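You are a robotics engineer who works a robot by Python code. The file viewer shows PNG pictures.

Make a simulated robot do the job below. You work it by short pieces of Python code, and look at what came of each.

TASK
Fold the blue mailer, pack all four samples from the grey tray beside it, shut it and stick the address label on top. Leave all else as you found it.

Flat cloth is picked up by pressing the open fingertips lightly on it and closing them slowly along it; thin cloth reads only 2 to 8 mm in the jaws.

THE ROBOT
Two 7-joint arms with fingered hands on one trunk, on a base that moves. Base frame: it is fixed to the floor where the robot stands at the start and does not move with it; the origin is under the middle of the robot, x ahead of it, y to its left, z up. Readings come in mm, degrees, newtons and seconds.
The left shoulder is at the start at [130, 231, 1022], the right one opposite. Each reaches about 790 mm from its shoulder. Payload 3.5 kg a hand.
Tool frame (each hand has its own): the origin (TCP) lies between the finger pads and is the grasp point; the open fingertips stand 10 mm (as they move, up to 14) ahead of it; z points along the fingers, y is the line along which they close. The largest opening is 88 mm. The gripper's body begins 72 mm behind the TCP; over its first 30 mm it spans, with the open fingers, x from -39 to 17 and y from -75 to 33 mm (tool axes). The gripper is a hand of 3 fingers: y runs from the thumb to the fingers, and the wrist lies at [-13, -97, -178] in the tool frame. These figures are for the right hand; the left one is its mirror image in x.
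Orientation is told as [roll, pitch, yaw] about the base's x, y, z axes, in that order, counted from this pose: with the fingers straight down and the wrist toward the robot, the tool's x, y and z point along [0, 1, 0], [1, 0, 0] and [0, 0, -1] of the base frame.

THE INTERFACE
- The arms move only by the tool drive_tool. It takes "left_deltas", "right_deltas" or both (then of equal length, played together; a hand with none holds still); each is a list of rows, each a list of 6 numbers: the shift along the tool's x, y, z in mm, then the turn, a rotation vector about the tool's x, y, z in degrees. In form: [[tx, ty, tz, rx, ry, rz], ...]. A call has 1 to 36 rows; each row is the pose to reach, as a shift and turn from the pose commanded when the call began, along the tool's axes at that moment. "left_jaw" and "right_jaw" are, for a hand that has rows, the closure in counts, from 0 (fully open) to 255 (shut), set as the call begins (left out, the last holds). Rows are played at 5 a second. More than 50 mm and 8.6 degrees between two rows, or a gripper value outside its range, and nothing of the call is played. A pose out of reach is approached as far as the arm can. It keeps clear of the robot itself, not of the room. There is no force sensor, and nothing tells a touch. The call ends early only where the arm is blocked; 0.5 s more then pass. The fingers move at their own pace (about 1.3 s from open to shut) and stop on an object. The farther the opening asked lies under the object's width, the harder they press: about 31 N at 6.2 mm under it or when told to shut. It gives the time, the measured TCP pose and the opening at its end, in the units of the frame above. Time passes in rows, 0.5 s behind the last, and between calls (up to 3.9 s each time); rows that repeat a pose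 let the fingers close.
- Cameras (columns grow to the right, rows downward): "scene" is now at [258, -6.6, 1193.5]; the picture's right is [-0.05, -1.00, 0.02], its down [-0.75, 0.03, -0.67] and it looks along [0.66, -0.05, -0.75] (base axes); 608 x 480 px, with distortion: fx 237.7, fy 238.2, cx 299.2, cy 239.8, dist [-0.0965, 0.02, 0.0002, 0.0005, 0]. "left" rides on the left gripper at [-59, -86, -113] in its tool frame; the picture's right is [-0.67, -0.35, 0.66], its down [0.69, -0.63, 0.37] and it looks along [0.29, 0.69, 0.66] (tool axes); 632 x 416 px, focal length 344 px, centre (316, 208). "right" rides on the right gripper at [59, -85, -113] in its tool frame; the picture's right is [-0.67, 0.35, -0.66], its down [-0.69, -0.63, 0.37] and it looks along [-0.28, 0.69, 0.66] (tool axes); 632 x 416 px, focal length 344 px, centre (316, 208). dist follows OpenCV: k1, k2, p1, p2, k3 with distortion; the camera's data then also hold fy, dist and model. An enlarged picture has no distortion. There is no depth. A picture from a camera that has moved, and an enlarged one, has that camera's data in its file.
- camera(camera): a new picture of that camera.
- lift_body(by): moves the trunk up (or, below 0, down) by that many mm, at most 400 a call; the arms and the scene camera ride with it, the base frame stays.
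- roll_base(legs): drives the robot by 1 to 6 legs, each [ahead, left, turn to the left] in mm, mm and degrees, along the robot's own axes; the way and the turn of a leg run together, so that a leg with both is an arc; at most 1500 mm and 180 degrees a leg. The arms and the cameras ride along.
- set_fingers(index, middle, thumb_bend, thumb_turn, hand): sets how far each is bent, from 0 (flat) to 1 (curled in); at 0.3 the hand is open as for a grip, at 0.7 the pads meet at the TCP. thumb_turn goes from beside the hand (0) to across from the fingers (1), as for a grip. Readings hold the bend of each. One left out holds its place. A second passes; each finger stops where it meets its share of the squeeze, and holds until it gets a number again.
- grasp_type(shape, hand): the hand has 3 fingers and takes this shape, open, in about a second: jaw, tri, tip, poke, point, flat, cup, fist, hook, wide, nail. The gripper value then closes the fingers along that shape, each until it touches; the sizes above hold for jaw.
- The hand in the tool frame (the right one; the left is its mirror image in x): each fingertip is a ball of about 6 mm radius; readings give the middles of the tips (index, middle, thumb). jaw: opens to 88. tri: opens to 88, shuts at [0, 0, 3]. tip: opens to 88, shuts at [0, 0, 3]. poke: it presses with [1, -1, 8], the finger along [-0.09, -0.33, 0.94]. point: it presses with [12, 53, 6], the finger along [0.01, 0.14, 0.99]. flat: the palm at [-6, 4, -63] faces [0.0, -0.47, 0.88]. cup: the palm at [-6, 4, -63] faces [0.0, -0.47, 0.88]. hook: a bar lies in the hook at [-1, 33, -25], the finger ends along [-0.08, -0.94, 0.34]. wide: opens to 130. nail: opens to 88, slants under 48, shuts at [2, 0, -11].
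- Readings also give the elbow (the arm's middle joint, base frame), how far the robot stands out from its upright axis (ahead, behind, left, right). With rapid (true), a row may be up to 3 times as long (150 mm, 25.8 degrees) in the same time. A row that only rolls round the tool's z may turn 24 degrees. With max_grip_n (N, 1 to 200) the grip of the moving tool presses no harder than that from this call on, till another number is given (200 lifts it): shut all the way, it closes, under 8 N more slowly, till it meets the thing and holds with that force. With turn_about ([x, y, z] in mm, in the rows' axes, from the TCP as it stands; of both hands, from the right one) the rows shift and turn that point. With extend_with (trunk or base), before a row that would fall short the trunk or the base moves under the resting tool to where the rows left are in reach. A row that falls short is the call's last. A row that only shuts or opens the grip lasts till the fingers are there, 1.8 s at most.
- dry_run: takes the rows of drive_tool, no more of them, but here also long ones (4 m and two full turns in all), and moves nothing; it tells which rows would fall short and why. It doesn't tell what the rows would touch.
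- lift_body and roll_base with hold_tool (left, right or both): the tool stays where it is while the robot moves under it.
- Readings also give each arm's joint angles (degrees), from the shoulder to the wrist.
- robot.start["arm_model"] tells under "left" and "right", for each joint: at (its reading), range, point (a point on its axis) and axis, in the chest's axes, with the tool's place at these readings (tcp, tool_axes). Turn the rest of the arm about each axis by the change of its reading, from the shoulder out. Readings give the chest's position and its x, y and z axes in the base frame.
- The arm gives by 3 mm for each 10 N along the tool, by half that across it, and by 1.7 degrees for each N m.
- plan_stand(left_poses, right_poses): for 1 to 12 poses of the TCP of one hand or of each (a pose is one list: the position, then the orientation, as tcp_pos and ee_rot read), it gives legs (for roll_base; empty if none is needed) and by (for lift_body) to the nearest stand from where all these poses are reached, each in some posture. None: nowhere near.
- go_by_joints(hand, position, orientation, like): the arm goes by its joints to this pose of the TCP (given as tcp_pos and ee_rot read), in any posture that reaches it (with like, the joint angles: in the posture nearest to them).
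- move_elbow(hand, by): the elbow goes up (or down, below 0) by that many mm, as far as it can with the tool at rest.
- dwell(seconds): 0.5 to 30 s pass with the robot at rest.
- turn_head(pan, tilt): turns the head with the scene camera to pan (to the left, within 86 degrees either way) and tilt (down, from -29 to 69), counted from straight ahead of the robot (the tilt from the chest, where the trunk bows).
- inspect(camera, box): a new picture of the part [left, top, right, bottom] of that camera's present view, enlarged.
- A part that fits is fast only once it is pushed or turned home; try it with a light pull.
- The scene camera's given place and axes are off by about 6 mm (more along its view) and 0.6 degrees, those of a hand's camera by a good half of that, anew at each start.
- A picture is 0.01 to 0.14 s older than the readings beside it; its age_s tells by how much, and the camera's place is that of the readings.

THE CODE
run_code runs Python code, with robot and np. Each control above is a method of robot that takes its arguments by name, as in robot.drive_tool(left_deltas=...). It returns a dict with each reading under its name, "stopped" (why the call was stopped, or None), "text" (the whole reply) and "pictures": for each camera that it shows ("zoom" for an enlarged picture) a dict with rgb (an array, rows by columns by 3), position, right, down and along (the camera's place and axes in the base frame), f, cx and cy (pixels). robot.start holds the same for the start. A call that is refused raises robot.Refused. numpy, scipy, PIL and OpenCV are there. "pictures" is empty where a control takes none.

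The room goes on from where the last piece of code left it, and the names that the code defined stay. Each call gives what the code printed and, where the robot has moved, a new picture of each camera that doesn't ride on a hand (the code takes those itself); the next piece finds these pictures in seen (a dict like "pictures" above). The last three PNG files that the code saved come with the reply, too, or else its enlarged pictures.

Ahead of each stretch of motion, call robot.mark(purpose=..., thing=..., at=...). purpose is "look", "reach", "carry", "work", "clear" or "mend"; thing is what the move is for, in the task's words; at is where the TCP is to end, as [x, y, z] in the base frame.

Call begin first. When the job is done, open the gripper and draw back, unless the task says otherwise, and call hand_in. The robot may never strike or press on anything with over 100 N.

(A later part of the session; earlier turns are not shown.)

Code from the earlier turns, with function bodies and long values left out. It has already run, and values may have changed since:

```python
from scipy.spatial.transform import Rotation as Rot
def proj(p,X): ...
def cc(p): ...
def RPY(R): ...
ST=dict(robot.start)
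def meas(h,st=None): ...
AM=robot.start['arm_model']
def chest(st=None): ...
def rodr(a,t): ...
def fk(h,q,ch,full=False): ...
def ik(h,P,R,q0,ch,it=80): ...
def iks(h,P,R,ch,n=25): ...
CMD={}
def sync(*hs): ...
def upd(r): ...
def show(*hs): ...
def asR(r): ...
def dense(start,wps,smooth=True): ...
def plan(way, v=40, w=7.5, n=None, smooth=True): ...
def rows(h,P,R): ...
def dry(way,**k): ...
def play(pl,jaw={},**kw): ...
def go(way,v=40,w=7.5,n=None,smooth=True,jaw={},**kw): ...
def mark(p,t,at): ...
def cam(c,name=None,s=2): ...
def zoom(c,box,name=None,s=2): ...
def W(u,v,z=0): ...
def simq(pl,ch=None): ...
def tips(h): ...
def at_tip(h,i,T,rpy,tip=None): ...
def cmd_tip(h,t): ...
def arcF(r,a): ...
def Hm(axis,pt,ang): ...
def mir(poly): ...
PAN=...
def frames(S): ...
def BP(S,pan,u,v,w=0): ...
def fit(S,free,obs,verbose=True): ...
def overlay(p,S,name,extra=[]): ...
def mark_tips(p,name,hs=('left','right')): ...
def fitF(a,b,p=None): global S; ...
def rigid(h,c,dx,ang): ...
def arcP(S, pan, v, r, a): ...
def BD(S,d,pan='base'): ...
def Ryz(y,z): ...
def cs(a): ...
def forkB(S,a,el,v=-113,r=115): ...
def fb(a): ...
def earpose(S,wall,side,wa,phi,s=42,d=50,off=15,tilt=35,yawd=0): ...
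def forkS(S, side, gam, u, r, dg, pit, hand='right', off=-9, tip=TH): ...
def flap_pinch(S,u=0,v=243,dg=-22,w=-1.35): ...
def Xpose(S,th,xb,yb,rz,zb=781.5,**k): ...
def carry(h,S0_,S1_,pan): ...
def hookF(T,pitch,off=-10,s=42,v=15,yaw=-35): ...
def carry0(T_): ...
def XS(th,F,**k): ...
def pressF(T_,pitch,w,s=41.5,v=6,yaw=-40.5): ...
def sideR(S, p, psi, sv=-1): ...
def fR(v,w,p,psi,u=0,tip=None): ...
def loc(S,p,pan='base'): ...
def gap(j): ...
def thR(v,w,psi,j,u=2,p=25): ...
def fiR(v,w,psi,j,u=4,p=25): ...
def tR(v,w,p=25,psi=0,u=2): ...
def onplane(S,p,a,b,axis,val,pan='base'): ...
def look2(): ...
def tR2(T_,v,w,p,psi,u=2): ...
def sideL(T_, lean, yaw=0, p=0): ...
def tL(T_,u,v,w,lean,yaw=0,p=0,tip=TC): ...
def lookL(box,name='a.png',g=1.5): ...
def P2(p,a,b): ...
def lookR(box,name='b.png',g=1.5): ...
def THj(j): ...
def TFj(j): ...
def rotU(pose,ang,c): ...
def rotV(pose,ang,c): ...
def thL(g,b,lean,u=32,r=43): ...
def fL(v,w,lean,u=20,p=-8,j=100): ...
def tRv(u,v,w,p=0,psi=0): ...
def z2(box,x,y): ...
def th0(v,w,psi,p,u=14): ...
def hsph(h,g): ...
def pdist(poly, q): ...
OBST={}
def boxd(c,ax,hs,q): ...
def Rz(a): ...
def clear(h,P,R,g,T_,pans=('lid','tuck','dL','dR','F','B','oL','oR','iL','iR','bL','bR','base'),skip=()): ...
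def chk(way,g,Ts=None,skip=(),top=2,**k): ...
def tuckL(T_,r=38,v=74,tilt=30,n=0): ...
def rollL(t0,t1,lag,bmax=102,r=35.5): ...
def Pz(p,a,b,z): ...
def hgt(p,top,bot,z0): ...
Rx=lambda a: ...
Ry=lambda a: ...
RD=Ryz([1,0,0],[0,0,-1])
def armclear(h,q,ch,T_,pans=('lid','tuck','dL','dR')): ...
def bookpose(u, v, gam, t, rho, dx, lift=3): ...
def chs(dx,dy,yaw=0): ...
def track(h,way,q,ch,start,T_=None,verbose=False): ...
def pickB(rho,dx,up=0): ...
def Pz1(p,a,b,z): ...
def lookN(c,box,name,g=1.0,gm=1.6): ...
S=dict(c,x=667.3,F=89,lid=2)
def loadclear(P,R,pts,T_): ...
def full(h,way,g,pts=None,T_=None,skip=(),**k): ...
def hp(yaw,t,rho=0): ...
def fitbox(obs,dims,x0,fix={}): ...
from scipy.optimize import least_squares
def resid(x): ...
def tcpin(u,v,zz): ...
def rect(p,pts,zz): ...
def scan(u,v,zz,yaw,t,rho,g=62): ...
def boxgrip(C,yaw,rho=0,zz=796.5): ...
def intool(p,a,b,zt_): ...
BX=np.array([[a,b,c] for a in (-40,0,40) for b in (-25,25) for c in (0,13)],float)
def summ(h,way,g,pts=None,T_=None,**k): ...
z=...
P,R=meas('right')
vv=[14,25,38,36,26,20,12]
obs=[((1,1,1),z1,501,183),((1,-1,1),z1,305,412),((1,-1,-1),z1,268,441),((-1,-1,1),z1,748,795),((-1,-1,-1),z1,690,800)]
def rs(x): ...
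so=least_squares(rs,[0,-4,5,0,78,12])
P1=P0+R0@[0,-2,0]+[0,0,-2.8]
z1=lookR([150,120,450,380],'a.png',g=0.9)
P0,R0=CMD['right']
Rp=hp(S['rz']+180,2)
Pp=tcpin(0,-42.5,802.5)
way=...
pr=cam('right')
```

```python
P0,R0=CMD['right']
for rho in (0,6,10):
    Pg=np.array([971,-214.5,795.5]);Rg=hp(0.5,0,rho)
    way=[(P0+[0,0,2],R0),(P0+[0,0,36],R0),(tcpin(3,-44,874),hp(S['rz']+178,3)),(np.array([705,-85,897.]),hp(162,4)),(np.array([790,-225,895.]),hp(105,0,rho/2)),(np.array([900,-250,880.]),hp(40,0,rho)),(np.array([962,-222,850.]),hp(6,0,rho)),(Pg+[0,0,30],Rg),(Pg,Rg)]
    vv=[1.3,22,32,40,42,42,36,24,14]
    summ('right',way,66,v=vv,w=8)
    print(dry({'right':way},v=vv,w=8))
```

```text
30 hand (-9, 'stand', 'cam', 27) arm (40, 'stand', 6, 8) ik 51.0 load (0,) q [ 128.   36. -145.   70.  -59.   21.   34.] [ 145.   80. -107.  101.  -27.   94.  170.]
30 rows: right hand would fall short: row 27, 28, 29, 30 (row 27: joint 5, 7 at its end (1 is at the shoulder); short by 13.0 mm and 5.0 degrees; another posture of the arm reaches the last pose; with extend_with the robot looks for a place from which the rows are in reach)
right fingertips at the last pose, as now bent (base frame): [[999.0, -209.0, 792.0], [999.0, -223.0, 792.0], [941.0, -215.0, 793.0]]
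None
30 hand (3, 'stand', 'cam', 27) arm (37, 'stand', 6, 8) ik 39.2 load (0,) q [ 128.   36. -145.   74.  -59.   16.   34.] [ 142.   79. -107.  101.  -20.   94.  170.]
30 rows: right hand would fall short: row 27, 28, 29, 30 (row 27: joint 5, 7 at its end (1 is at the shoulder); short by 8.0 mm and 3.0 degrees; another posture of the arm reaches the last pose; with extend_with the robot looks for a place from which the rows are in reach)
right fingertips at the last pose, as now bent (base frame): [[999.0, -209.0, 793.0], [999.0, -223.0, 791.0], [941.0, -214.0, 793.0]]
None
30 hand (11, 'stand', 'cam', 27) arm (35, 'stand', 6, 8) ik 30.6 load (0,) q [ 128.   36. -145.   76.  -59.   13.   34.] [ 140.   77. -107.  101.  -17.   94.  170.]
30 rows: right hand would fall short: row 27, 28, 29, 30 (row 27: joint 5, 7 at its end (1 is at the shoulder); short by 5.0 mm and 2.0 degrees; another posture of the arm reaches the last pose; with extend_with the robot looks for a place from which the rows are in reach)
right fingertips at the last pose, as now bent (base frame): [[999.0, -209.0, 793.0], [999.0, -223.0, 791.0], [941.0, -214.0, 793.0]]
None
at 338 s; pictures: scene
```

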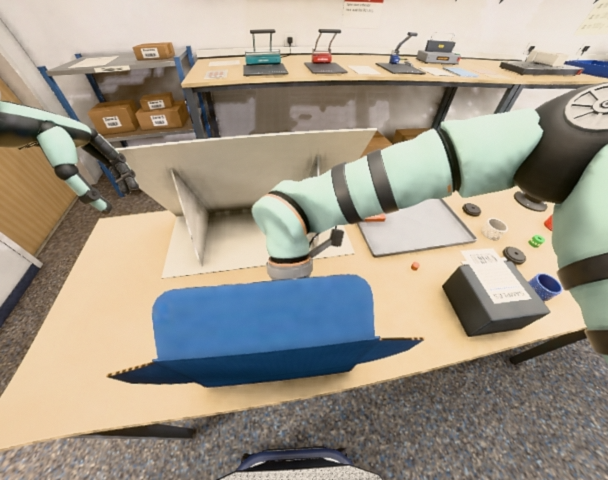

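```python
ch=chest();rng=np.random.default_rng(0);lo,hi=np.array(AM['right']['range']).T
def sols(P,R,n=60,h='right',ch_=None):
    out=[];lo,hi=np.array(AM[h]['range']).T
    for _ in range(n):
        q,e=ik(h,P,R,rng.uniform(lo+5,hi-5),ch_ or ch,it=120)
        if e<0.5: out.append(q)
    return np.array(out)
for yaw,rho in [(0.5,0),(0.5,10),(10,8)]:
    Q=sols(np.array([971,-214.5,795.5]),hp(yaw,0,rho),70)
    Q=Q[np.argsort(Q[:,0]+1000*(Q[:,2]>0)+2000*(Q[:,5]>0))]
    print(yaw,rho,len(Q))
    for q in Q[::max(1,len(Q)//12)]: print('  ',q.round(0),fk('right',q,ch,True)[2][3].round(0))
```

```text
0.5 0 38
   [  65.   26.   -5.   82.   54. -108.   52.] [ 636. -307.  833.]
   [ 110.   61. -100.   84.   85.  -54.   75.] [ 655. -390. 1064.]
   [ 125.   56. -125.   83.   90.  -38.   76.] [ 659. -356. 1115.]
   [ 134.   48. -145.   83.   98.  -23.   74.] [ 662. -311. 1148.]
   [  65.   19.    4.   82.   47. -111.   47.] [ 635. -278.  822.]
   [  66.   13.   11.   82.   40. -112.   41.] [ 634. -248.  817.]
   [  66.   11.   13.   82.   39. -112.   39.] [ 634. -242.  816.]
   [  74.   -6.   38.   83.   14. -108.   17.] [ 634. -155.  835.]
   [ 65.  24.  -3.  82. 162. 109. 161.] [ 636. -300.  830.]
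   [  89.   59.  -66.   84. -142.   73. -149.] [ 649. -405.  987.]
   [ 134.   48. -145.   83.  -94.   23. -118.] [ 662. -311. 1149.]
   [ 71.  -2.  31.  83. 130. 110. 132.] [ 633. -178.  825.]
   [ 96. -19.  78.  84. 110.  89. 115.] [638. -75. 914.]
0.5 10 41
   [ 66.  42. -19.  82.  70. -92.  59.] [ 631. -373.  869.]
   [ 85.  61. -62.  83.  83. -65.  67.] [ 637. -420.  978.]
   [ 133.   51. -145.   82.  113.  -14.   57.] [ 658. -331. 1143.]
   [  64.   23.    4.   82.   57. -106.   49.] [ 630. -302.  823.]
   [  71.   -0.   35.   82.   30. -112.   26.] [ 636. -185.  826.]
   [  91.  -15.   73.   83.   -1. -100.   -3.] [ 646. -100.  897.]
   [131.  -3. 140.  83. -50. -60. -47.] [ 664.  -96. 1076.]
   [  70.   50.  -32.   82. -153.   83. -166.] [ 632. -398.  902.]
   [  76.   56.  -45.   83. -143.   75. -157.] [ 634. -413.  937.]
   [  98.   65.  -84.   83. -121.   52. -139.] [ 642. -416. 1029.]
   [ 131.   54. -140.   83.  -82.   17. -127.] [ 656. -342. 1136.]
   [ 132.   53. -142.   83.  -79.   16. -128.] [ 657. -337. 1139.]
   [ 64.  18.  10.  82. 162. 109. 155.] [ 631. -277.  817.]
   [109. -15. 102.  83. 108.  86. 107.] [654. -75. 968.]
10 8 41
   [ 73.  53. -38.  80.  82. -77.  50.] [ 634. -406.  922.]
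   [ 113.   63. -108.   81.  102.  -36.   48.] [ 648. -397. 1075.]
   [ 132.   51. -145.   80.  143.  -13.   17.] [ 659. -333. 1139.]
   [  67.   14.   18.   79.   51. -112.   31.] [ 637. -255.  821.]
   [  88.  -11.   67.   80.    9. -107.   -6.] [ 650. -120.  886.]
   [114. -12. 110.  81. -25. -86. -35.] [662. -84. 993.]
   [  76.   56.  -44.   80. -137.   73. -170.] [ 635. -411.  936.]
   [  82.   59.  -55.   80. -129.   66. -165.] [ 637. -418.  964.]
   [ 110.   64. -103.   81. -100.   38. -151.] [ 647. -402. 1066.]
   [ 132.   51. -145.   80.  -44.   14. -170.] [ 659. -332. 1139.]
   [ 67.  11.  21.  79. 155. 113. 135.] [ 638. -243.  821.]
   [ 80.  -7.  52.  80. 128. 112. 113.] [ 646. -149.  857.]
   [ 91. -12.  72.  81. 118. 105. 104.] [ 652. -111.  898.]
   [132.   2. 145.  80.  93.  61.  91.] [ 670. -116. 1091.]
at 338 s; pictures: none, as the robot has not moved
```

```python
def jpath(h,qa,qb,g=66,n=12):
    for s in np.linspace(0,1,n+1):
        q=qa+(qb-qa)*s;p,r_=fk(h,q,ch)
        print(round(s,2),p.round(0),Rot.from_matrix(r_@RD.T).as_euler('xyz',degrees=True).round(0),clear(h,p,r_,g,S)[:2],armclear(h,q,ch,S))
Pa,Ra=np.array([770,-215,905.]),hp(115,0)
qa,e=ik('right',Pa,Ra,[131,77,-118,94,-48,74,76],ch);print(qa.round(0),e)
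Pb,Rb_=np.array([950,-240,885.]),hp(3,0,6)
for q0 in ([115,62,-105,86,88,-50,70],[90,60,-62,83,83,-65,67]):
    qb,e=ik('right',Pb,Rb_,q0,ch);print(qb.round(0),e)
    jpath('right',qa,qb)
```

```text
[ 134.   78. -117.   97.  -51.   85.   64.] 0.0736974230778145
[ 120.   72. -102.   89.  102.  -53.   61.] 0.003754060790507032
0.0 [ 770. -215.  905.] [  0.  -0. 115.] [(85, 'disp', 'th'), (101, 'oR', 'dipM')] (120, 'stand', 6)
0.08 [ 795. -178.  919.] [ -8.  -8. 111.] [(78, 'stand', 'b2'), (84, 'gusR', 'pipM')] (117, 'stand', 6)
0.17 [ 823. -148.  938.] [-15. -16. 105.] [(44, 'gusR', 'dipM'), (50, 'stand', 'tipM')] (114, 'stand', 6)
0.25 [ 856. -129.  960.] [-20. -24.  98.] [(12, 'stand', 'tipM'), (19, 'gusR', 'dipM')] (111, 'stand', 6)
0.33 [ 891. -121.  979.] [-22. -30.  89.] [(-28, 'stand', 'tipM'), (19, 'gusR', 'tipI')] (108, 'stand', 6)
0.42 [ 925. -124.  994.] [-21. -36.  78.] [(-41, 'stand', 'tipI'), (36, 'gusR', 'tipI')] (105, 'stand', 6)
0.5 [ 956. -136. 1000.] [-17. -39.  64.] [(-33, 'stand', 'tipI'), (56, 'gusR', 'tipI')] (102, 'stand', 6)
0.58 [ 981. -156.  997.] [-11. -40.  49.] [(-11, 'stand', 'dipI'), (85, 'gusR', 'tipI')] (99, 'stand', 6)
0.67 [ 997. -178.  984.] [ -5. -37.  35.] [(16, 'stand', 'pipI'), (113, 'gusR', 'cam')] (96, 'stand', 6)
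0.75 [1002. -201.  963.] [  1. -31.  23.] [(37, 'stand', 'cam'), (112, 'gusR', 'cam')] (94, 'stand', 6)
0.83 [ 996. -219.  937.] [  4. -22.  13.] [(35, 'stand', 'cam'), (111, 'gusR', 'cam')] (91, 'stand', 6)
0.92 [ 978. -233.  910.] [  5. -11.   7.] [(35, 'stand', 'cam'), (110, 'gusR', 'cam2')] (89, 'stand', 6)
1.0 [ 950. -240.  885.] [ 6. -0.  3.] [(36, 'stand', 'cam'), (97, 'table', 'tipM')] (87, 'stand', 6)
[ 93.  70. -61.  89.  94. -75.  65.] 0.0012567023969210602
0.0 [ 770. -215.  905.] [  0.  -0. 115.] [(85, 'disp', 'th'), (101, 'oR', 'dipM')] (120, 'stand', 6)
0.08 [ 801. -170.  920.] [-11.  -8. 111.] [(71, 'stand', 'b2'), (75, 'gusR', 'pipM')] (111, 'stand', 6)
0.17 [ 835. -134.  943.] [-20. -17. 107.] [(27, 'gusR', 'dipM'), (37, 'stand', 'th')] (104, 'stand', 6)
0.25 [ 871. -110.  970.] [-26. -25. 100.] [(-4, 'stand', 'tipM'), (3, 'gusR', 'tipI')] (97, 'stand', 6)
0.33 [ 908. -101.  996.] [-30. -33.  92.] [(-36, 'stand', 'tipM'), (22, 'gusR', 'tipI')] (91, 'stand', 6)
0.42 [ 944. -106. 1015.] [-29. -40.  80.] [(-19, 'stand', 'tipI'), (47, 'gusR', 'tipI')] (86, 'stand', 6)
0.5 [ 976. -122. 1023.] [-23. -45.  65.] [(-8, 'stand', 'tipI'), (73, 'gusR', 'tipI')] (82, 'stand', 6)
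0.58 [1000. -145. 1018.] [-14. -46.  47.] [(-12, 'stand', 'tipI'), (96, 'gusR', 'cam')] (79, 'stand', 6)
0.67 [1015. -172. 1002.] [ -5. -42.  30.] [(14, 'stand', 'pipI'), (97, 'gusR', 'cam')] (78, 'stand', 6)
0.75 [1016. -196.  975.] [  1. -34.  17.] [(18, 'stand', 'cam'), (99, 'gusR', 'cam')] (78, 'stand', 6)
0.83 [1005. -216.  944.] [  4. -24.   9.] [(22, 'stand', 'cam'), (101, 'gusR', 'cam2')] (79, 'stand', 6)
0.92 [ 982. -231.  912.] [  6. -12.   4.] [(28, 'stand', 'cam'), (104, 'gusR', 'cam2')] (82, 'stand', 6)
1.0 [ 950. -240.  885.] [ 6. -0.  3.] [(36, 'stand', 'cam'), (97, 'table', 'tipM')] (87, 'stand', 6)
at 338 s; pictures: none, as the robot has not moved
```

```python
def jmin(h,qa,qb,g=66,n=14):
    m=[];P_=[]
    for s in np.linspace(0,1,n+1):
        q=qa+(qb-qa)*s;p,r_=fk(h,q,ch);P_.append(p);m.append(min([c for c in clear(h,p,r_,g,S,pans=()) ])+(round(s,2),))
    P_=np.array(P_);return min(m),P_.min(0).round(0),P_.max(0).round(0),np.linalg.norm(np.diff(P_,axis=0),axis=1).sum().round(0)
for Pa,ya,ra in [((840,-290,900),75,0),((850,-300,900),55,0),((860,-300,900),40,0),((830,-280,900),50,0),((830,-280,900),50,-10)]:
    qa,e=ik('right',np.array(Pa,float),hp(ya,0,ra),[131,77,-122,94,-45,54,96],ch)
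    for Pb,yb,rb in [((940,-270,885),3,6),((930,-290,885),10,6)]:
        qb,e2=ik('right',np.array(Pb,float),hp(yb,0,rb),[128,65,-122,88,100,-36,60],ch)
        print(Pa,ya,ra,qa.round(0),Pb,qb.round(0),jmin('right',qa,qb))
```

```text
(840, -290, 900) 75 0 [ 135.   84. -124.   89.  -47.   67.   92.] (940, -270, 885) [ 132.   74. -122.   91.  108.  -42.   54.] ((39, 'stand', 'pipI', np.float64(0.29)), array([ 840., -290.,  885.]), array([ 999., -218.,  986.]), np.float64(341.0))
(840, -290, 900) 75 0 [ 135.   84. -124.   89.  -47.   67.   92.] (930, -290, 885) [ 129.   79. -118.   90.  115.  -42.   37.] ((46, 'stand', 'pipI', np.float64(0.21)), array([ 840., -299.,  885.]), array([ 999., -227.,  992.]), np.float64(360.0))
(850, -300, 900) 55 0 [ 141.   87. -131.   95.  -50.   51.  119.] (940, -270, 885) [ 132.   74. -122.   91.  108.  -42.   54.] ((61, 'stand', 'pipI', np.float64(0.29)), array([ 850., -300.,  885.]), array([ 993., -235.,  982.]), np.float64(313.0))
(850, -300, 900) 55 0 [ 141.   87. -131.   95.  -50.   51.  119.] (930, -290, 885) [ 129.   79. -118.   90.  115.  -42.   37.] ((66, 'stand', 'pipI', np.float64(0.21)), array([ 850., -303.,  885.]), array([ 992., -244.,  986.]), np.float64(328.0))
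(860, -300, 900) 40 0 [ 149.   85. -140.   99.  -56.   40.  143.] (940, -270, 885) [ 132.   74. -122.   91.  108.  -42.   54.] ((68, 'stand', 'cam', np.float64(1.0)), array([ 860., -300.,  885.]), array([ 990., -238.,  978.]), np.float64(295.0))
(860, -300, 900) 40 0 [ 149.   85. -140.   99.  -56.   40.  143.] (930, -290, 885) [ 129.   79. -118.   90.  115.  -42.   37.] ((73, 'stand', 'pipI', np.float64(0.21)), array([ 860., -305.,  885.]), array([ 988., -246.,  980.]), np.float64(307.0))
(830, -280, 900) 50 0 [ 148.   89. -137.  104.  -56.   44.  135.] (940, -270, 885) [ 132.   74. -122.   91.  108.  -42.   54.] ((46, 'stand', 'pipI', np.float64(0.21)), array([ 830., -280.,  885.]), array([ 984., -222.,  981.]), np.float64(315.0))
(830, -280, 900) 50 0 [ 148.   89. -137.  104.  -56.   44.  135.] (930, -290, 885) [ 129.   79. -118.   90.  115.  -42.   37.] ((50, 'stand', 'pipI', np.float64(0.21)), array([ 830., -301.,  885.]), array([ 981., -229.,  984.]), np.float64(329.0))
(830, -280, 900) 50 -10 [ 157.   88. -145.  111.  -70.   35.  148.] (940, -270, 885) [ 132.   74. -122.   91.  108.  -42.   54.] ((40, 'stand', 'pipI', np.float64(0.29)), array([ 830., -280.,  885.]), array([ 979., -220.,  978.]), np.float64(309.0))
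(830, -280, 900) 50 -10 [ 157.   88. -145.  111.  -70.   35.  148.] (930, -290, 885) [ 129.   79. -118.   90.  115.  -42.   37.] ((44, 'stand', 'pipI', np.float64(0.21)), array([ 830., -302.,  885.]), array([ 976., -227.,  980.]), np.float64(321.0))
at 338 s; pictures: none, as the robot has not moved
```

```python
P0,R0=CMD['right']
way=[(P0+[0,0,2],R0),(P0+[0,0,36],R0),(tcpin(3,-44,874),hp(S['rz']+178,3)),(np.array([705,-88,897.]),hp(162,4)),(np.array([785,-235,900.]),hp(110,0)),(np.array([845,-310,897.]),hp(65,0))]
vv=[1.3,22,32,40,44,44]
summ('right',way,66,v=vv,w=8)
mark('reach','Diodes sample',[971,-214.5,795.5])
r=go({'right':way},v=vv,w=8,jaw={'right':126})
show('right')
ch=chest();qa=np.array(ST['right_joint angles'])
Pb,Rb_=np.array([945,-272,878.]),hp(2,0,5)
qb,e2=ik('right',Pb,Rb_,[128,70,-120,90,104,-42,56],ch);print(qb.round(0),e2,jmin('right',qa,qb))
pl=cam('left','c.png')
```

```text
19 hand (15, 'B', 'pipI', 0) arm (41, 'stand', 6, 7) ik 0.0 load (0,) q [ 128.   36. -126.   90.  -59.   61.   34.] [ 136.   87. -107.  102.  -48.   94.  102.]
right [ 842.9 -310.8  897.6] [ 0.2  0.  64.9] err [-2.1 -0.8  0.6] [ 0.1  0.2 -0.1] w 65.4 tips [[6.0, 38.4, 3.5], [-9.3, 37.8, 4.5], [0.3, -38.7, 2.3]] q [134.7, 88.4, -123.2, 91.9, -50.6, 61.2, 104.4]
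[ 130.   73. -120.   89.  105.  -43.   56.] 0.010150912341571129 ((59, 'stand', 'pipI', np.float64(0.29)), array([ 840., -309.,  878.]), array([1000., -234.,  984.]), np.float64(337.0))
at 344 s; pictures: scene, c.png
```

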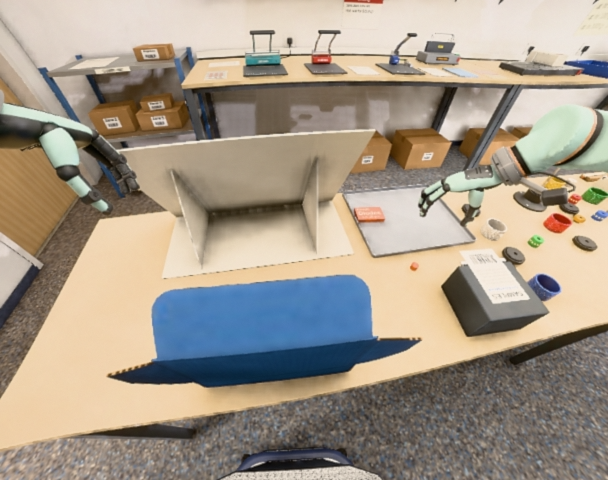

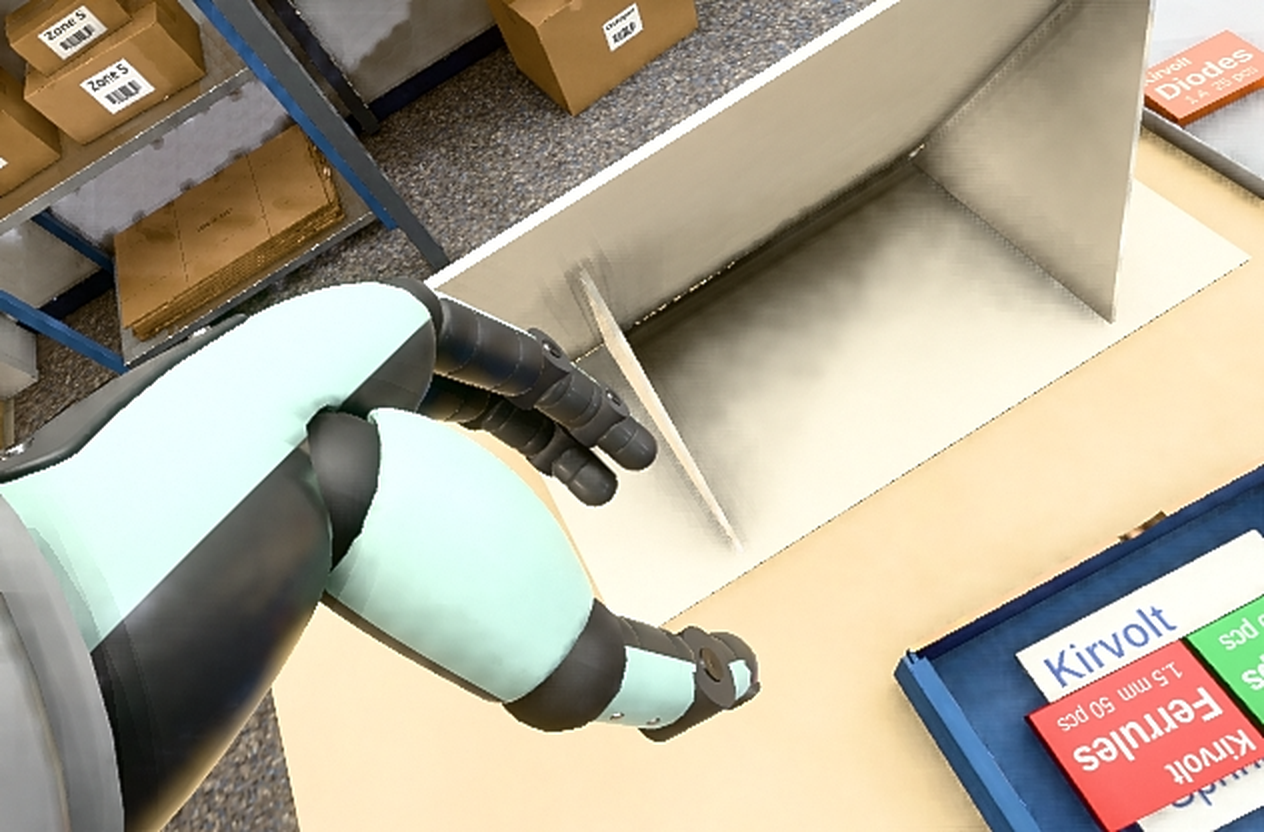

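```python
mark('reach','Diodes sample',[971,-214.5,795.5])
r=upd(robot.go_by_joints(hand='right',position=[float(x) for x in Pb],orientation=[5.,0.,2.],like=[float(x) for x in qb]))
print(r['text'][:400])
CMD['right']=(Pb.copy(),Rb_.copy());show('right')
pr=cam('right','a.png')
Pg=np.array([971,-216,795.]);Rg=hp(0.5,0,4)
way=[(np.array([966,-226,840.]),hp(1,0,5)),(Pg+[0,0,22],Rg),(Pg,Rg)]
full('right',way,64,v=[30,20,12]);dry({'right':way},v=[30,20,12])
```

```text
clock: 346.6
left_tcp_pos: [750.8, 197.5, 1033.5]
left_ee_rot: [-21.8, 13.3, 5.1]
left_grip_width: 46.1
left_shape: jaw
left_bend: [0.49, 0.49, 0.5, 1.0]
left_fingertips: [[-5.2, 28.7, 4.3], [10.1, 28.7, 3.1], [0.3, -29.9, 2.4]]
left_joint angles: [92.2, 84.6, -31.3, 117.7, 136.0, -110.2, 110.4]
left_elbow: [548.2, 482.3, 1073.6]
right_tcp_pos: [945.4, -272.3, 878.2]
right_ee_rot: [5.2, 0.0, 2.2]

right [ 945.4 -272.3  878.2] [5.2 0.  2.2] err [ 0.4 -0.3  0.2] [0.2 0.  0.2] w 65.5 tips [[6.0, 38.4, 3.5], [-8.9, 39.2, 4.1], [0.5, -40.7, 2.8]] q [128.5, 74.3, -116.5, 90.6, 103.8, -45.1, 57.6]
0 [ 956. -248.  862.] [(38, 'stand', 'cam'), (106, 'gusR', 'cam2')]  (87, 'stand', 6) 0.0 [ 127.   69. -117.   88.  101.  -43.   62.]
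1 [ 964. -231.  847.] [(18, 'stand', 'cam'), (88, 'gusR', 'cam2')]  (68, 'stand', 6) 0.0 
2 [ 969. -221.  831.] [(6, 'stand', 'cam'), (76, 'gusR', 'cam2')]  (56, 'stand', 6) 0.0 
3 [ 971. -216.  816.] [(0, 'stand', 'cam'), (70, 'gusR', 'cam2')]  (49, 'stand', 6) 0.0 
4 [ 971. -216.  804.] [(0, 'stand', 'cam'), (70, 'gusR', 'cam2')]  (49, 'stand', 6) 0.0 [ 122.   59. -119.   83.   92.  -38.   72.]
5 [ 971. -216.  795.] [(0, 'stand', 'cam'), (70, 'gusR', 'cam2')]  (49, 'stand', 6) 0.2 [ 121.   59. -119.   83.   91.  -38.   73.]
6 rows: every row is in reach
right fingertips at the last pose, as now bent (base frame): [[1009.0, -210.0, 792.0], [1010.0, -224.0, 790.0], [931.0, -216.0, 792.0]]
at 347 s; pictures: scene, a.png
```

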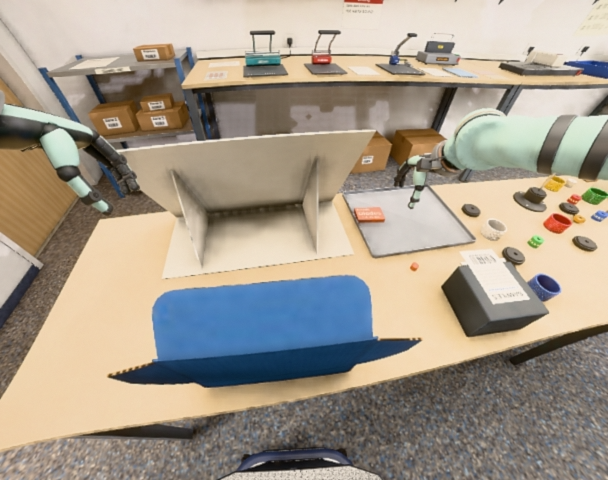

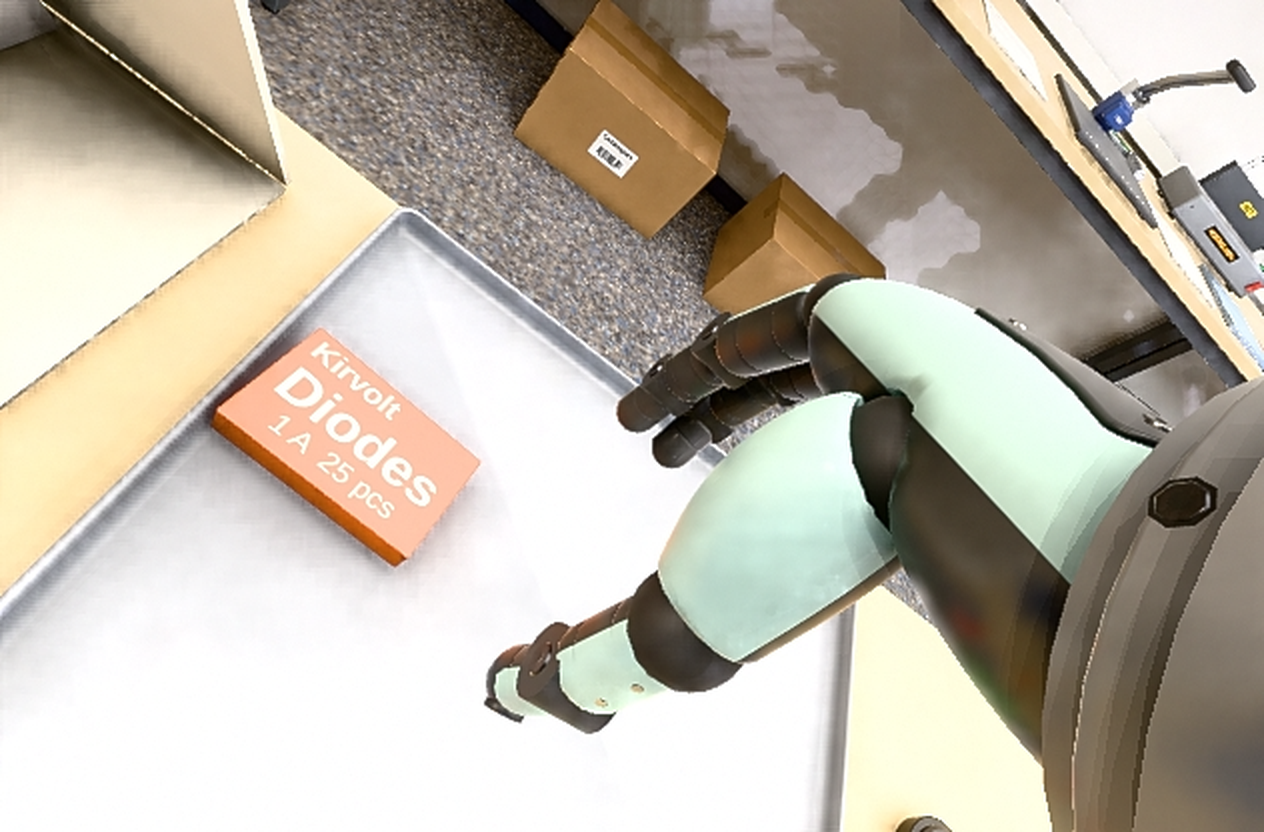

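```python
Cd2,_=rect(pr,[(319,328),(481,462),(406,558),(216,408)],793)
Bb=Pz(pr,287,183,781);Bt=np.array([883,-143,1044.]);print(Bb)
n=np.cross(Bt-Bb,np.array([843,270,1040.])-Bt);n/=np.linalg.norm(n);ax1=(Bt-Bb)/np.linalg.norm(Bt-Bb);ax2=np.cross(n,ax1);ax2*=np.sign(ax2[1])
OB0=dict(OBST)
OBST['stand']=((Bb+Bt)/2+ax2*208,np.array([ax1,ax2,n]).T,np.array([np.linalg.norm(Bt-Bb)/2+2,210,4.]))
full('right',way,64,v=[30,20,12])
```

```text
[[990.7, -178.7], [992.7, -249.0], [947.6, -249.6], [946.7, -179.4]] [ 969.4 -214.2  793. ] [np.float64(70.3), np.float64(45.2), np.float64(70.2), np.float64(44.0)] [np.float64(-88.3), np.float64(-179.2), np.float64(90.7), np.float64(0.9)]
[1038.7 -126.5  781. ]
0 [ 956. -248.  862.] [(50, 'stand', 'cam2'), (106, 'gusR', 'cam2')]  (87, 'stand', 6) 0.0 [ 127.   69. -117.   88.  101.  -43.   62.]
1 [ 964. -231.  847.] [(39, 'stand', 'cam'), (88, 'gusR', 'cam2')]  (70, 'stand', 6) 0.0 
2 [ 969. -221.  831.] [(35, 'stand', 'cam'), (76, 'gusR', 'cam2')]  (60, 'stand', 6) 0.0 
3 [ 971. -216.  816.] [(37, 'stand', 'cam'), (70, 'gusR', 'cam2')]  (55, 'stand', 6) 0.0 
4 [ 971. -216.  804.] [(42, 'stand', 'cam'), (70, 'gusR', 'cam2')]  (57, 'stand', 6) 0.0 [ 122.   59. -119.   83.   92.  -38.   72.]
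5 [ 971. -216.  795.] [(47, 'stand', 'cam'), (70, 'gusR', 'cam2')]  (60, 'stand', 6) 0.2 [ 121.   59. -119.   83.   91.  -38.   73.]
at 347 s; pictures: none, as the robot has not moved
```

```python
Pg=np.array([970.3,-214,795.6]);Rg=hp(0.8,0,2)
way=[(np.array([965,-226,840.]),hp(1,0,4)),(Pg+[0,0,22],Rg),(Pg,Rg)]
r=go({'right':way},v=[30,20,12])
show('right');T=tips('right');print(T)
z1=lookR([150,120,450,380],'a.png',g=0.9)
```

```text
right [ 970.8 -213.3  795.6] [ 1.9 -0.2  1. ] err [0.5 0.7 0. ] [-0.1 -0.2  0.2] w 65.5 tips [[6.0, 38.4, 3.5], [-8.9, 39.2, 4.1], [0.5, -40.7, 2.8]] q [121.0, 59.1, -118.2, 84.4, 88.5, -40.7, 74.9]
[[1009.1 -206.5  792.4]
 [1010.2 -221.4  791.3]
 [ 930.1 -213.4  792.7]]
at 348 s; pictures: scene, a.png
```

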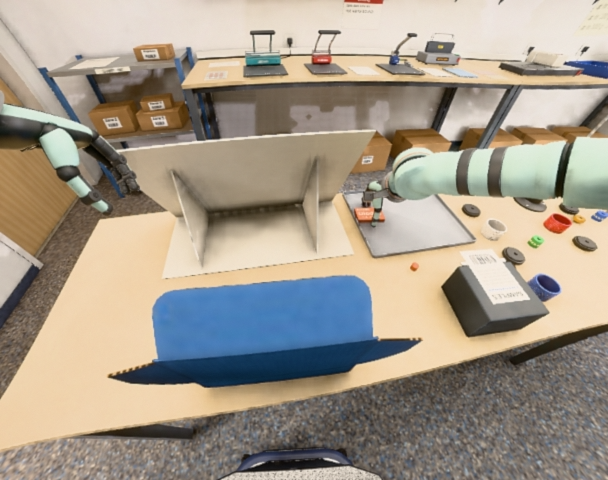

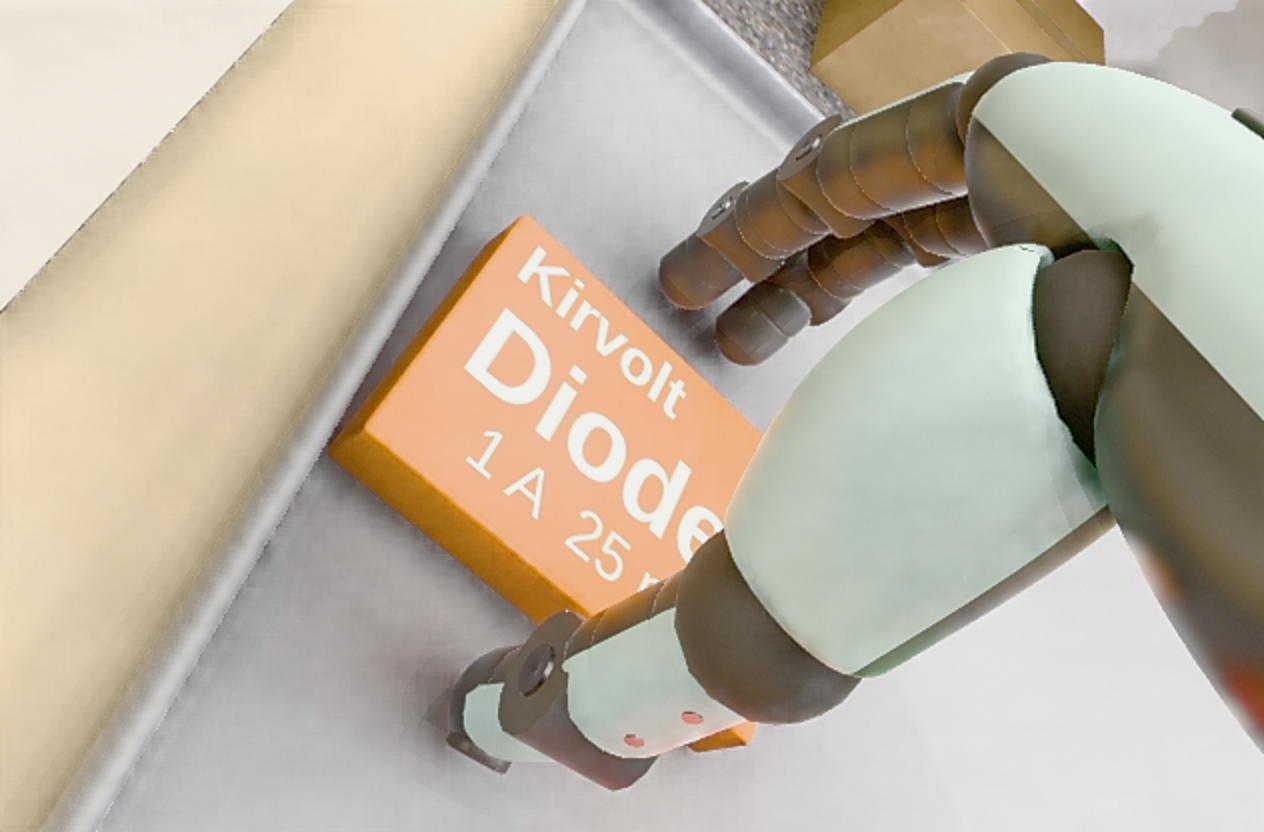

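```python
P0,R0=CMD['right']
r=play({'right':(np.array([P0+[0,0,0.5]]),np.array([R0]))},jaw={'right':255},max_grip_n=10)
show('right');print(tips('right'))
z1=lookR([150,120,450,380],'a.png',g=0.9)
P0,R0=CMD['right']
Rp=hp(S['rz']+108,0,2);Pp=tcpin(3,-20,814)
way=[(P0+[-1,-3,26],R0),(np.array([935,-245,858.]),hp(12,0,5)),(np.array([830,-235,890.]),hp(60,0,7)),(np.array([735,-120,897.]),hp(108,0,7)),(tcpin(12,-30,878),hp(S['rz']+110,0,5)),(Pp+[1,0,32],Rp),(Pp,Rp)]
vv=[13,25,36,36,28,20,12]
full('right',way,45,BX,v=vv,w=7);dry({'right':way},v=vv,w=7)
```

```text
right [ 971.2 -213.   796. ] [ 1.9 -0.2  1. ] err [ 0.9  1.  -0.1] [-0.1 -0.2  0.2] w 38.3 tips [[4.9, 25.2, 3.9], [-8.2, 24.7, 3.7], [0.0, -27.6, 2.1]] q [121.0, 59.1, -118.2, 84.3, 88.6, -40.7, 74.8]
[[ 996.3 -207.5  792.4]
 [ 996.1 -220.6  792.1]
 [ 943.6 -213.4  793.8]]
0 [ 970. -215.  808.] [(40, 'stand', 'cam'), (65, 'gusR', 'cam2')] (47, 'stand') (50, 'stand', 6) 0.0 [ 122.   59. -118.   84.   91.  -41.   73.]
1 [ 969. -217.  822.] [(35, 'stand', 'cam'), (67, 'gusR', 'cam2')] (47, 'stand') (50, 'stand', 6) 0.0 
2 [ 959. -229.  839.] [(48, 'stand', 'cam'), (89, 'gusR', 'cam2')] (56, 'stand') (71, 'stand', 6) 0.1 
3 [ 940. -244.  855.] [(72, 'stand', 'cam'), (119, 'gusR', 'cam2')] (70, 'stand') (98, 'stand', 6) 0.1 
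4 [ 925. -245.  863.] [(83, 'stand', 'pipI'), (134, 'gusR', 'cam')] (75, 'stand') (112, 'stand', 6) 0.1 [ 123.   75. -111.   93.  110.  -41.   38.]
5 [ 909. -244.  870.] [(79, 'stand', 'pipI'), (132, 'disp', 'th3')] (82, 'stand') (123, 'stand', 6) 0.1 
6 [ 894. -243.  876.] [(76, 'stand', 'pipI'), (122, 'disp', 'th2')] (91, 'stand') (133, 'stand', 6) 0.0 
7 [ 878. -242.  880.] [(77, 'stand', 'pipI'), (112, 'disp', 'th2')] (103, 'stand') (142, 'stand', 6) 0.0 
8 [ 863. -240.  884.] [(81, 'stand', 'pipI'), (103, 'disp', 'th2')] (106, 'disp') (148, 'stand', 6) 0.0 [116.  84. -99.  97. 136. -52.  -2.]
9 [ 848. -238.  887.] [(87, 'stand', 'pipI'), (95, 'disp', 'th2')] (97, 'disp') (153, 'stand', 6) 0.0 
10 [ 833. -236.  890.] [(89, 'disp', 'th2'), (92, 'stand', 'pipM')] (89, 'disp') (155, 'stand', 6) 0.0 
11 [ 819. -231.  891.] [(84, 'disp', 'th'), (95, 'stand', 'b1')] (84, 'disp') (153, 'stand', 6) 0.0 
12 [ 804. -220.  893.] [(86, 'disp', 'th'), (93, 'stand', 'b1')] (86, 'disp') (145, 'stand', 6) 0.0 [113.  85. -92. 100. 154. -67. -25.]
13 [ 790. -205.  894.] [(92, 'stand', 'b1'), (95, 'disp', 'th2')] (91, 'oR') (130, 'stand', 6) 0.0 
14 [ 776. -186.  895.] [(83, 'oR', 'dipI'), (84, 'bR', 'dipI')] (78, 'bR') (112, 'stand', 6) 0.0 
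15 [ 763. -165.  896.] [(64, 'oR', 'tipI'), (65, 'bR', 'tipI')] (63, 'oR') (92, 'stand', 6) 0.0 
16 [ 749. -143.  897.] [(48, 'bR', 'tipM'), (48, 'oR', 'tipM')] (45, 'bR') (72, 'stand', 6) 0.0 [114.  75. -88. 105. 161. -76. -34.]
17 [ 736. -122.  897.] [(37, 'bR', 'tipM'), (38, 'oR', 'tipM')] (35, 'bR') (56, 'stand', 6) 0.0 
18 [723. -98. 896.] [(37, 'bR', 'tipM'), (38, 'iR', 'tipM')] (31, 'F') (54, 'stand', 6) 0.0 
19 [709. -68. 893.] [(35, 'bR', 'th'), (36, 'oR', 'th')] (27, 'F') (60, 'stand', 6) 0.0 
20 [696. -38. 889.] [(38, 'bR', 'th'), (39, 'iR', 'th')] (22, 'F') (68, 'stand', 6) 0.0 [117.  61. -87. 110. 154. -67. -30.]
21 [686. -16. 882.] [(37, 'tuck', 'cam'), (48, 'F', 'th')] (18, 'F') (74, 'tuck', 6) 0.0 
22 [678.  -5. 873.] [(27, 'tuck', 'cam'), (49, 'F', 'th')] (15, 'F') (60, 'tuck', 6) 0.0 
23 [673.   0. 852.] [(31, 'tuck', 'cam'), (38, 'dR', 'cam')] (17, 'F') (44, 'tuck', 6) 0.0 
24 [672.   1. 836.] [(35, 'dR', 'cam'), (37, 'lid', 'cam')] (18, 'F') (40, 'tuck', 6) 0.0 [115.  55. -91. 116. 138. -52. -27.]
25 [672.   1. 824.] [(34, 'base', 'tipM'), (34, 'dR', 'cam')] (18, 'F') (41, 'tuck', 6) 0.0 
26 [672.   1. 814.] [(24, 'base', 'tipM'), (33, 'dR', 'cam')] (18, 'F') (43, 'tuck', 6) 0.2 [113.  54. -92. 116. 134. -50. -28.]
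27 rows: every row is in reach
right fingertips at the last pose, as now bent (base frame): [[658.0, 22.0, 810.0], [671.0, 27.0, 811.0], [682.0, -25.0, 812.0]]
at 350 s; pictures: scene, a.png
```

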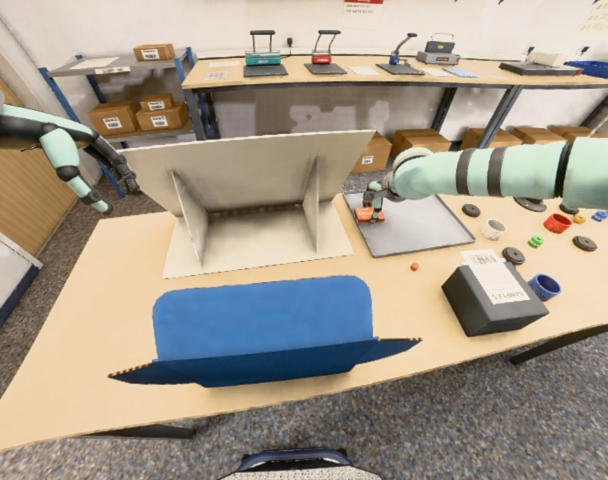

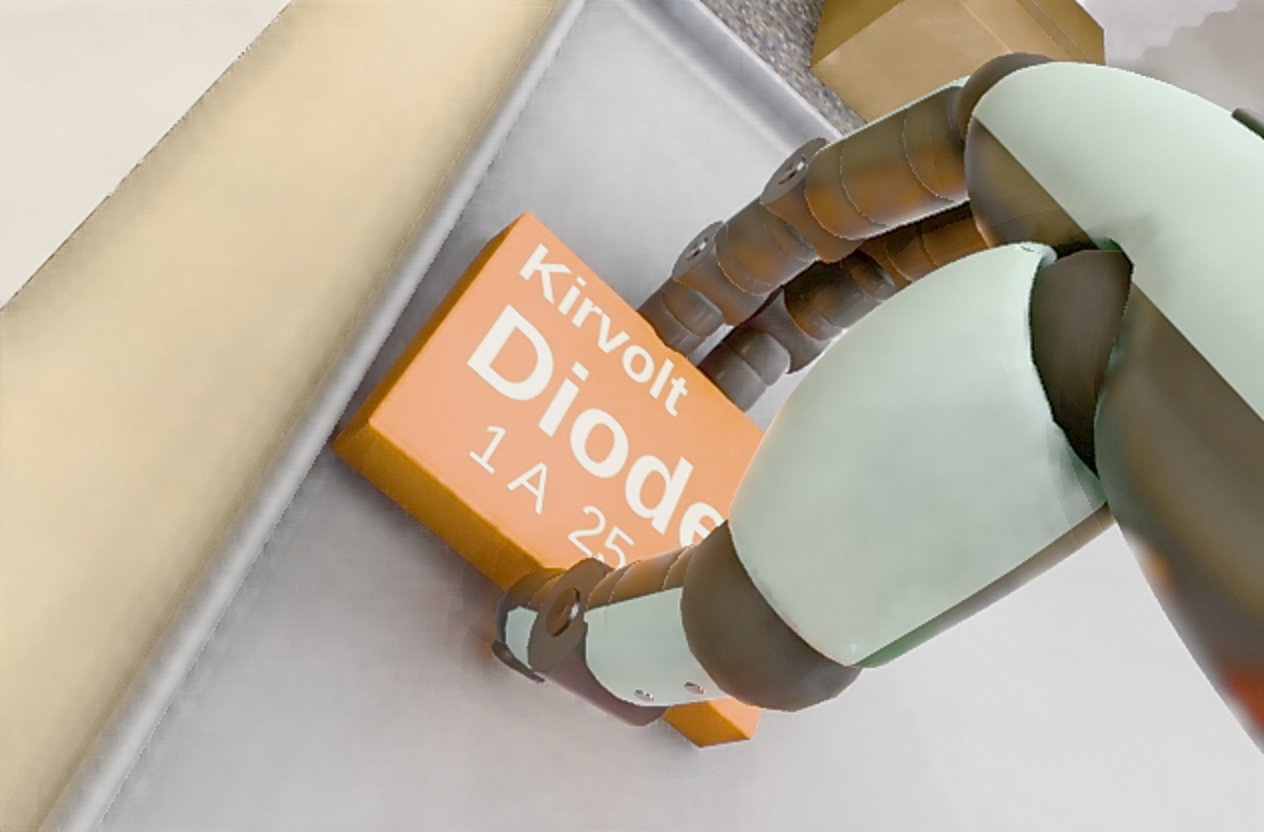

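```python
P,R=meas('right')
def gfit(px,yc):
    ss=[(1,1,1),(1,-1,1),(1,-1,-1),(-1,-1,1),(-1,-1,-1)]
    def rs(x):
        C=np.array([x[0],yc,x[1]]);Q=Rot.from_rotvec([0,x[6],x[2]]).as_matrix();d=np.array([x[3],x[4],-x[5]])
        return np.concatenate([proj(cc(z1),P+R@(C+Q@(np.array(s)*d/2)))[0]*2+.5-a for s,a in zip(ss,px)])
    so=least_squares(rs,[0,5,0,75,46,12,0]);print('x,z,rz,L,W,T,ry',so.x.round(2),'top z',round(so.x[1]-so.x[5]/2,1),abs(so.fun).max().round(1))
gfit([(523,160),(333,383),(294,411),(765,765),(706,772)],-0.6)
gfit([(501,183),(305,412),(268,441),(748,795),(690,800)],-4.5)
gfit([(527,185),(336,416),(298,442),(746,765),(690,771)],-1.4)
gfit([(527,211),(369,420),(331,445),(752,738),(700,747)],-1.3)
```

```text
x,z,rz,L,W,T,ry [-0.2  4.3  0.  78.6 48.3 11.8 -0. ] top z -1.6 1.5
x,z,rz,L,W,T,ry [-0.5  6.7  0.  79.  48.1 11.8 -0. ] top z 0.8 1.9
x,z,rz,L,W,T,ry [-0.7  6.2  0.  73.1 49.3 11.7 -0. ] top z 0.3 0.9
x,z,rz,L,W,T,ry [-1.9  6.1 -0.  69.6 43.2 11.2 -0. ] top z 0.5 0.6
at 350 s; pictures: none, as the robot has not moved
```

```python
Pp=tcpin(3,-20,815)
way=[(P0+[-1,-3,26],R0),(np.array([935,-245,856.]),hp(12,0,5)),(np.array([830,-235,885.]),hp(60,0,7)),(np.array([735,-120,897.]),hp(108,0,7)),(tcpin(10,-30,881),hp(S['rz']+110,0,5)),(Pp+[1,0,32],Rp),(Pp,Rp)]
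mark('carry','Diodes sample',Pp)
r=go({'right':way},v=vv,w=7)
show('right');print(tips('right'))
pr=cam('right');overlay(pr,S,'a.png');pl=cam('left','c.png')
```

```text
right [671.6   1.2 815.9] [  2.2   0.  111.9] err [-0.   0.4  0.9] [-0.1  0.2 -0.1] w 38.5 tips [[4.7, 23.6, 2.5], [-10.3, 25.2, 3.2], [-0.9, -27.6, 2.7]] q [113.3, 53.9, -92.0, 116.5, 134.6, -49.6, -27.5]
[[658.4  21.3 813.6]
 [671.6  28.4 812.3]
 [682.6 -24.1 813.2]]
at 356 s; pictures: scene, a.png, c.png
```

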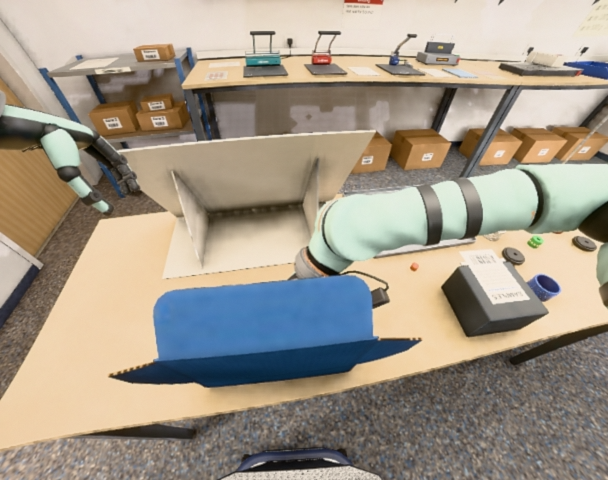

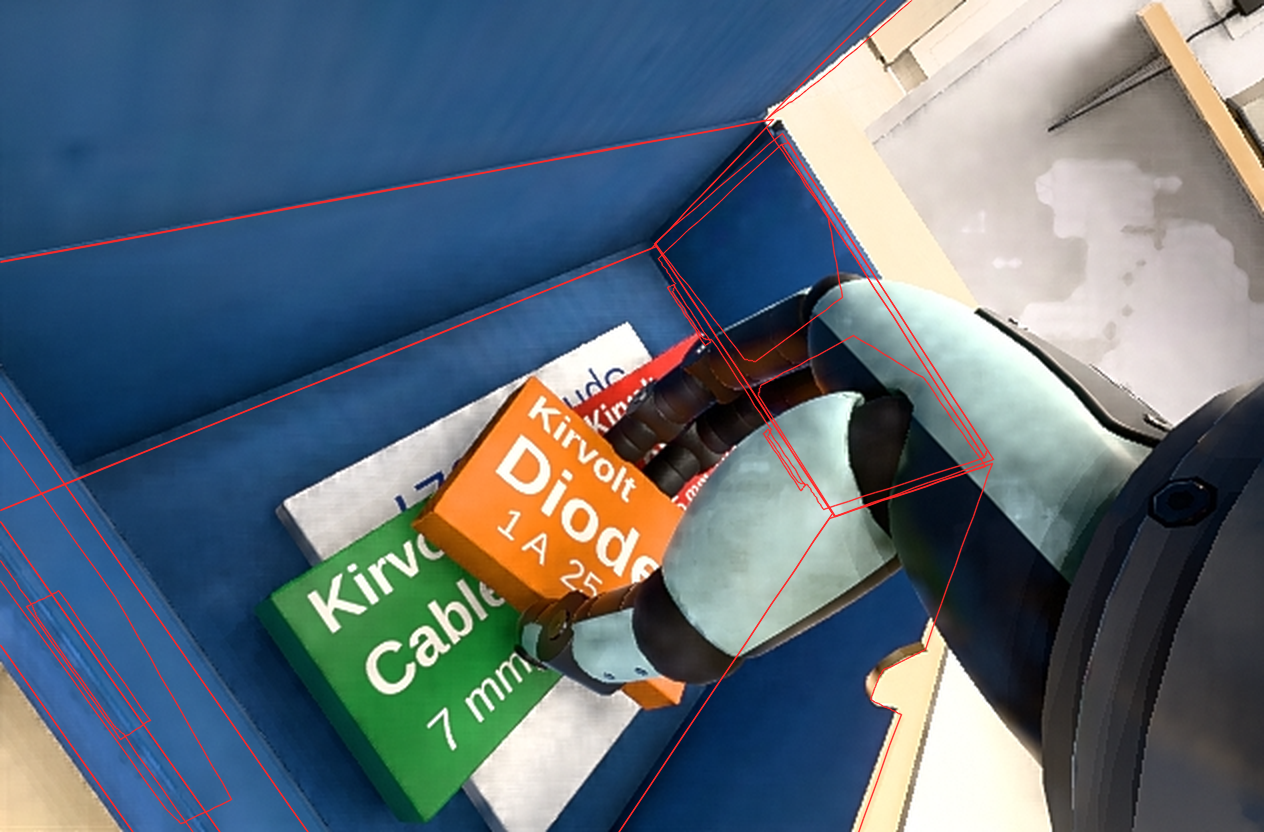

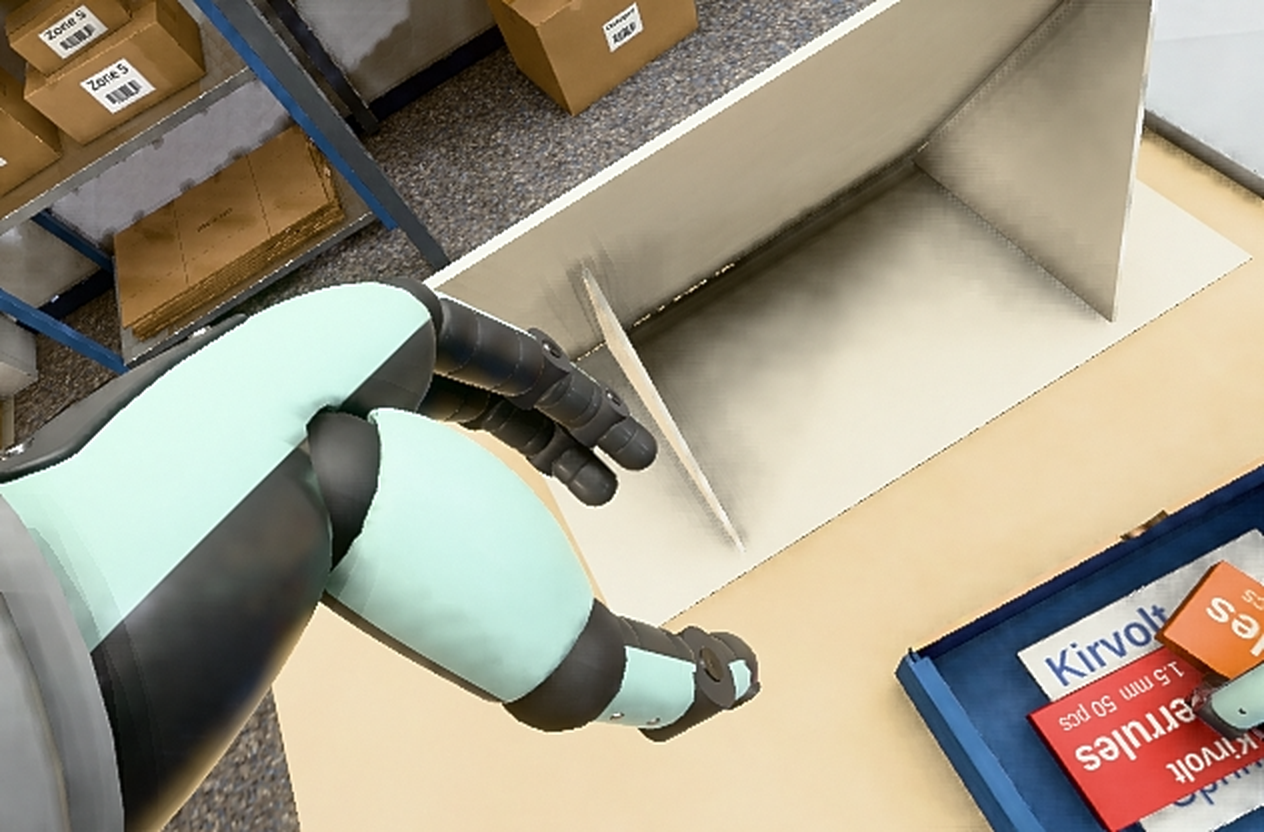

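```python
zl=zoom('scene',[430,235,560,338],'a.png')
zl2=zoom('scene',[450,240,530,303],'b.png')
print(PAN['tuck'])
```

```text
('lid', (0, 1, 0), (-266.3, 0), [(-266.3, 98.6), (-311, 97.7), (-323, 90), (-328, 75), (-328, -75), (-323, -90), (-311, -97.7), (-266.3, -98.6)])
at 356 s; pictures: a.png, b.png
```

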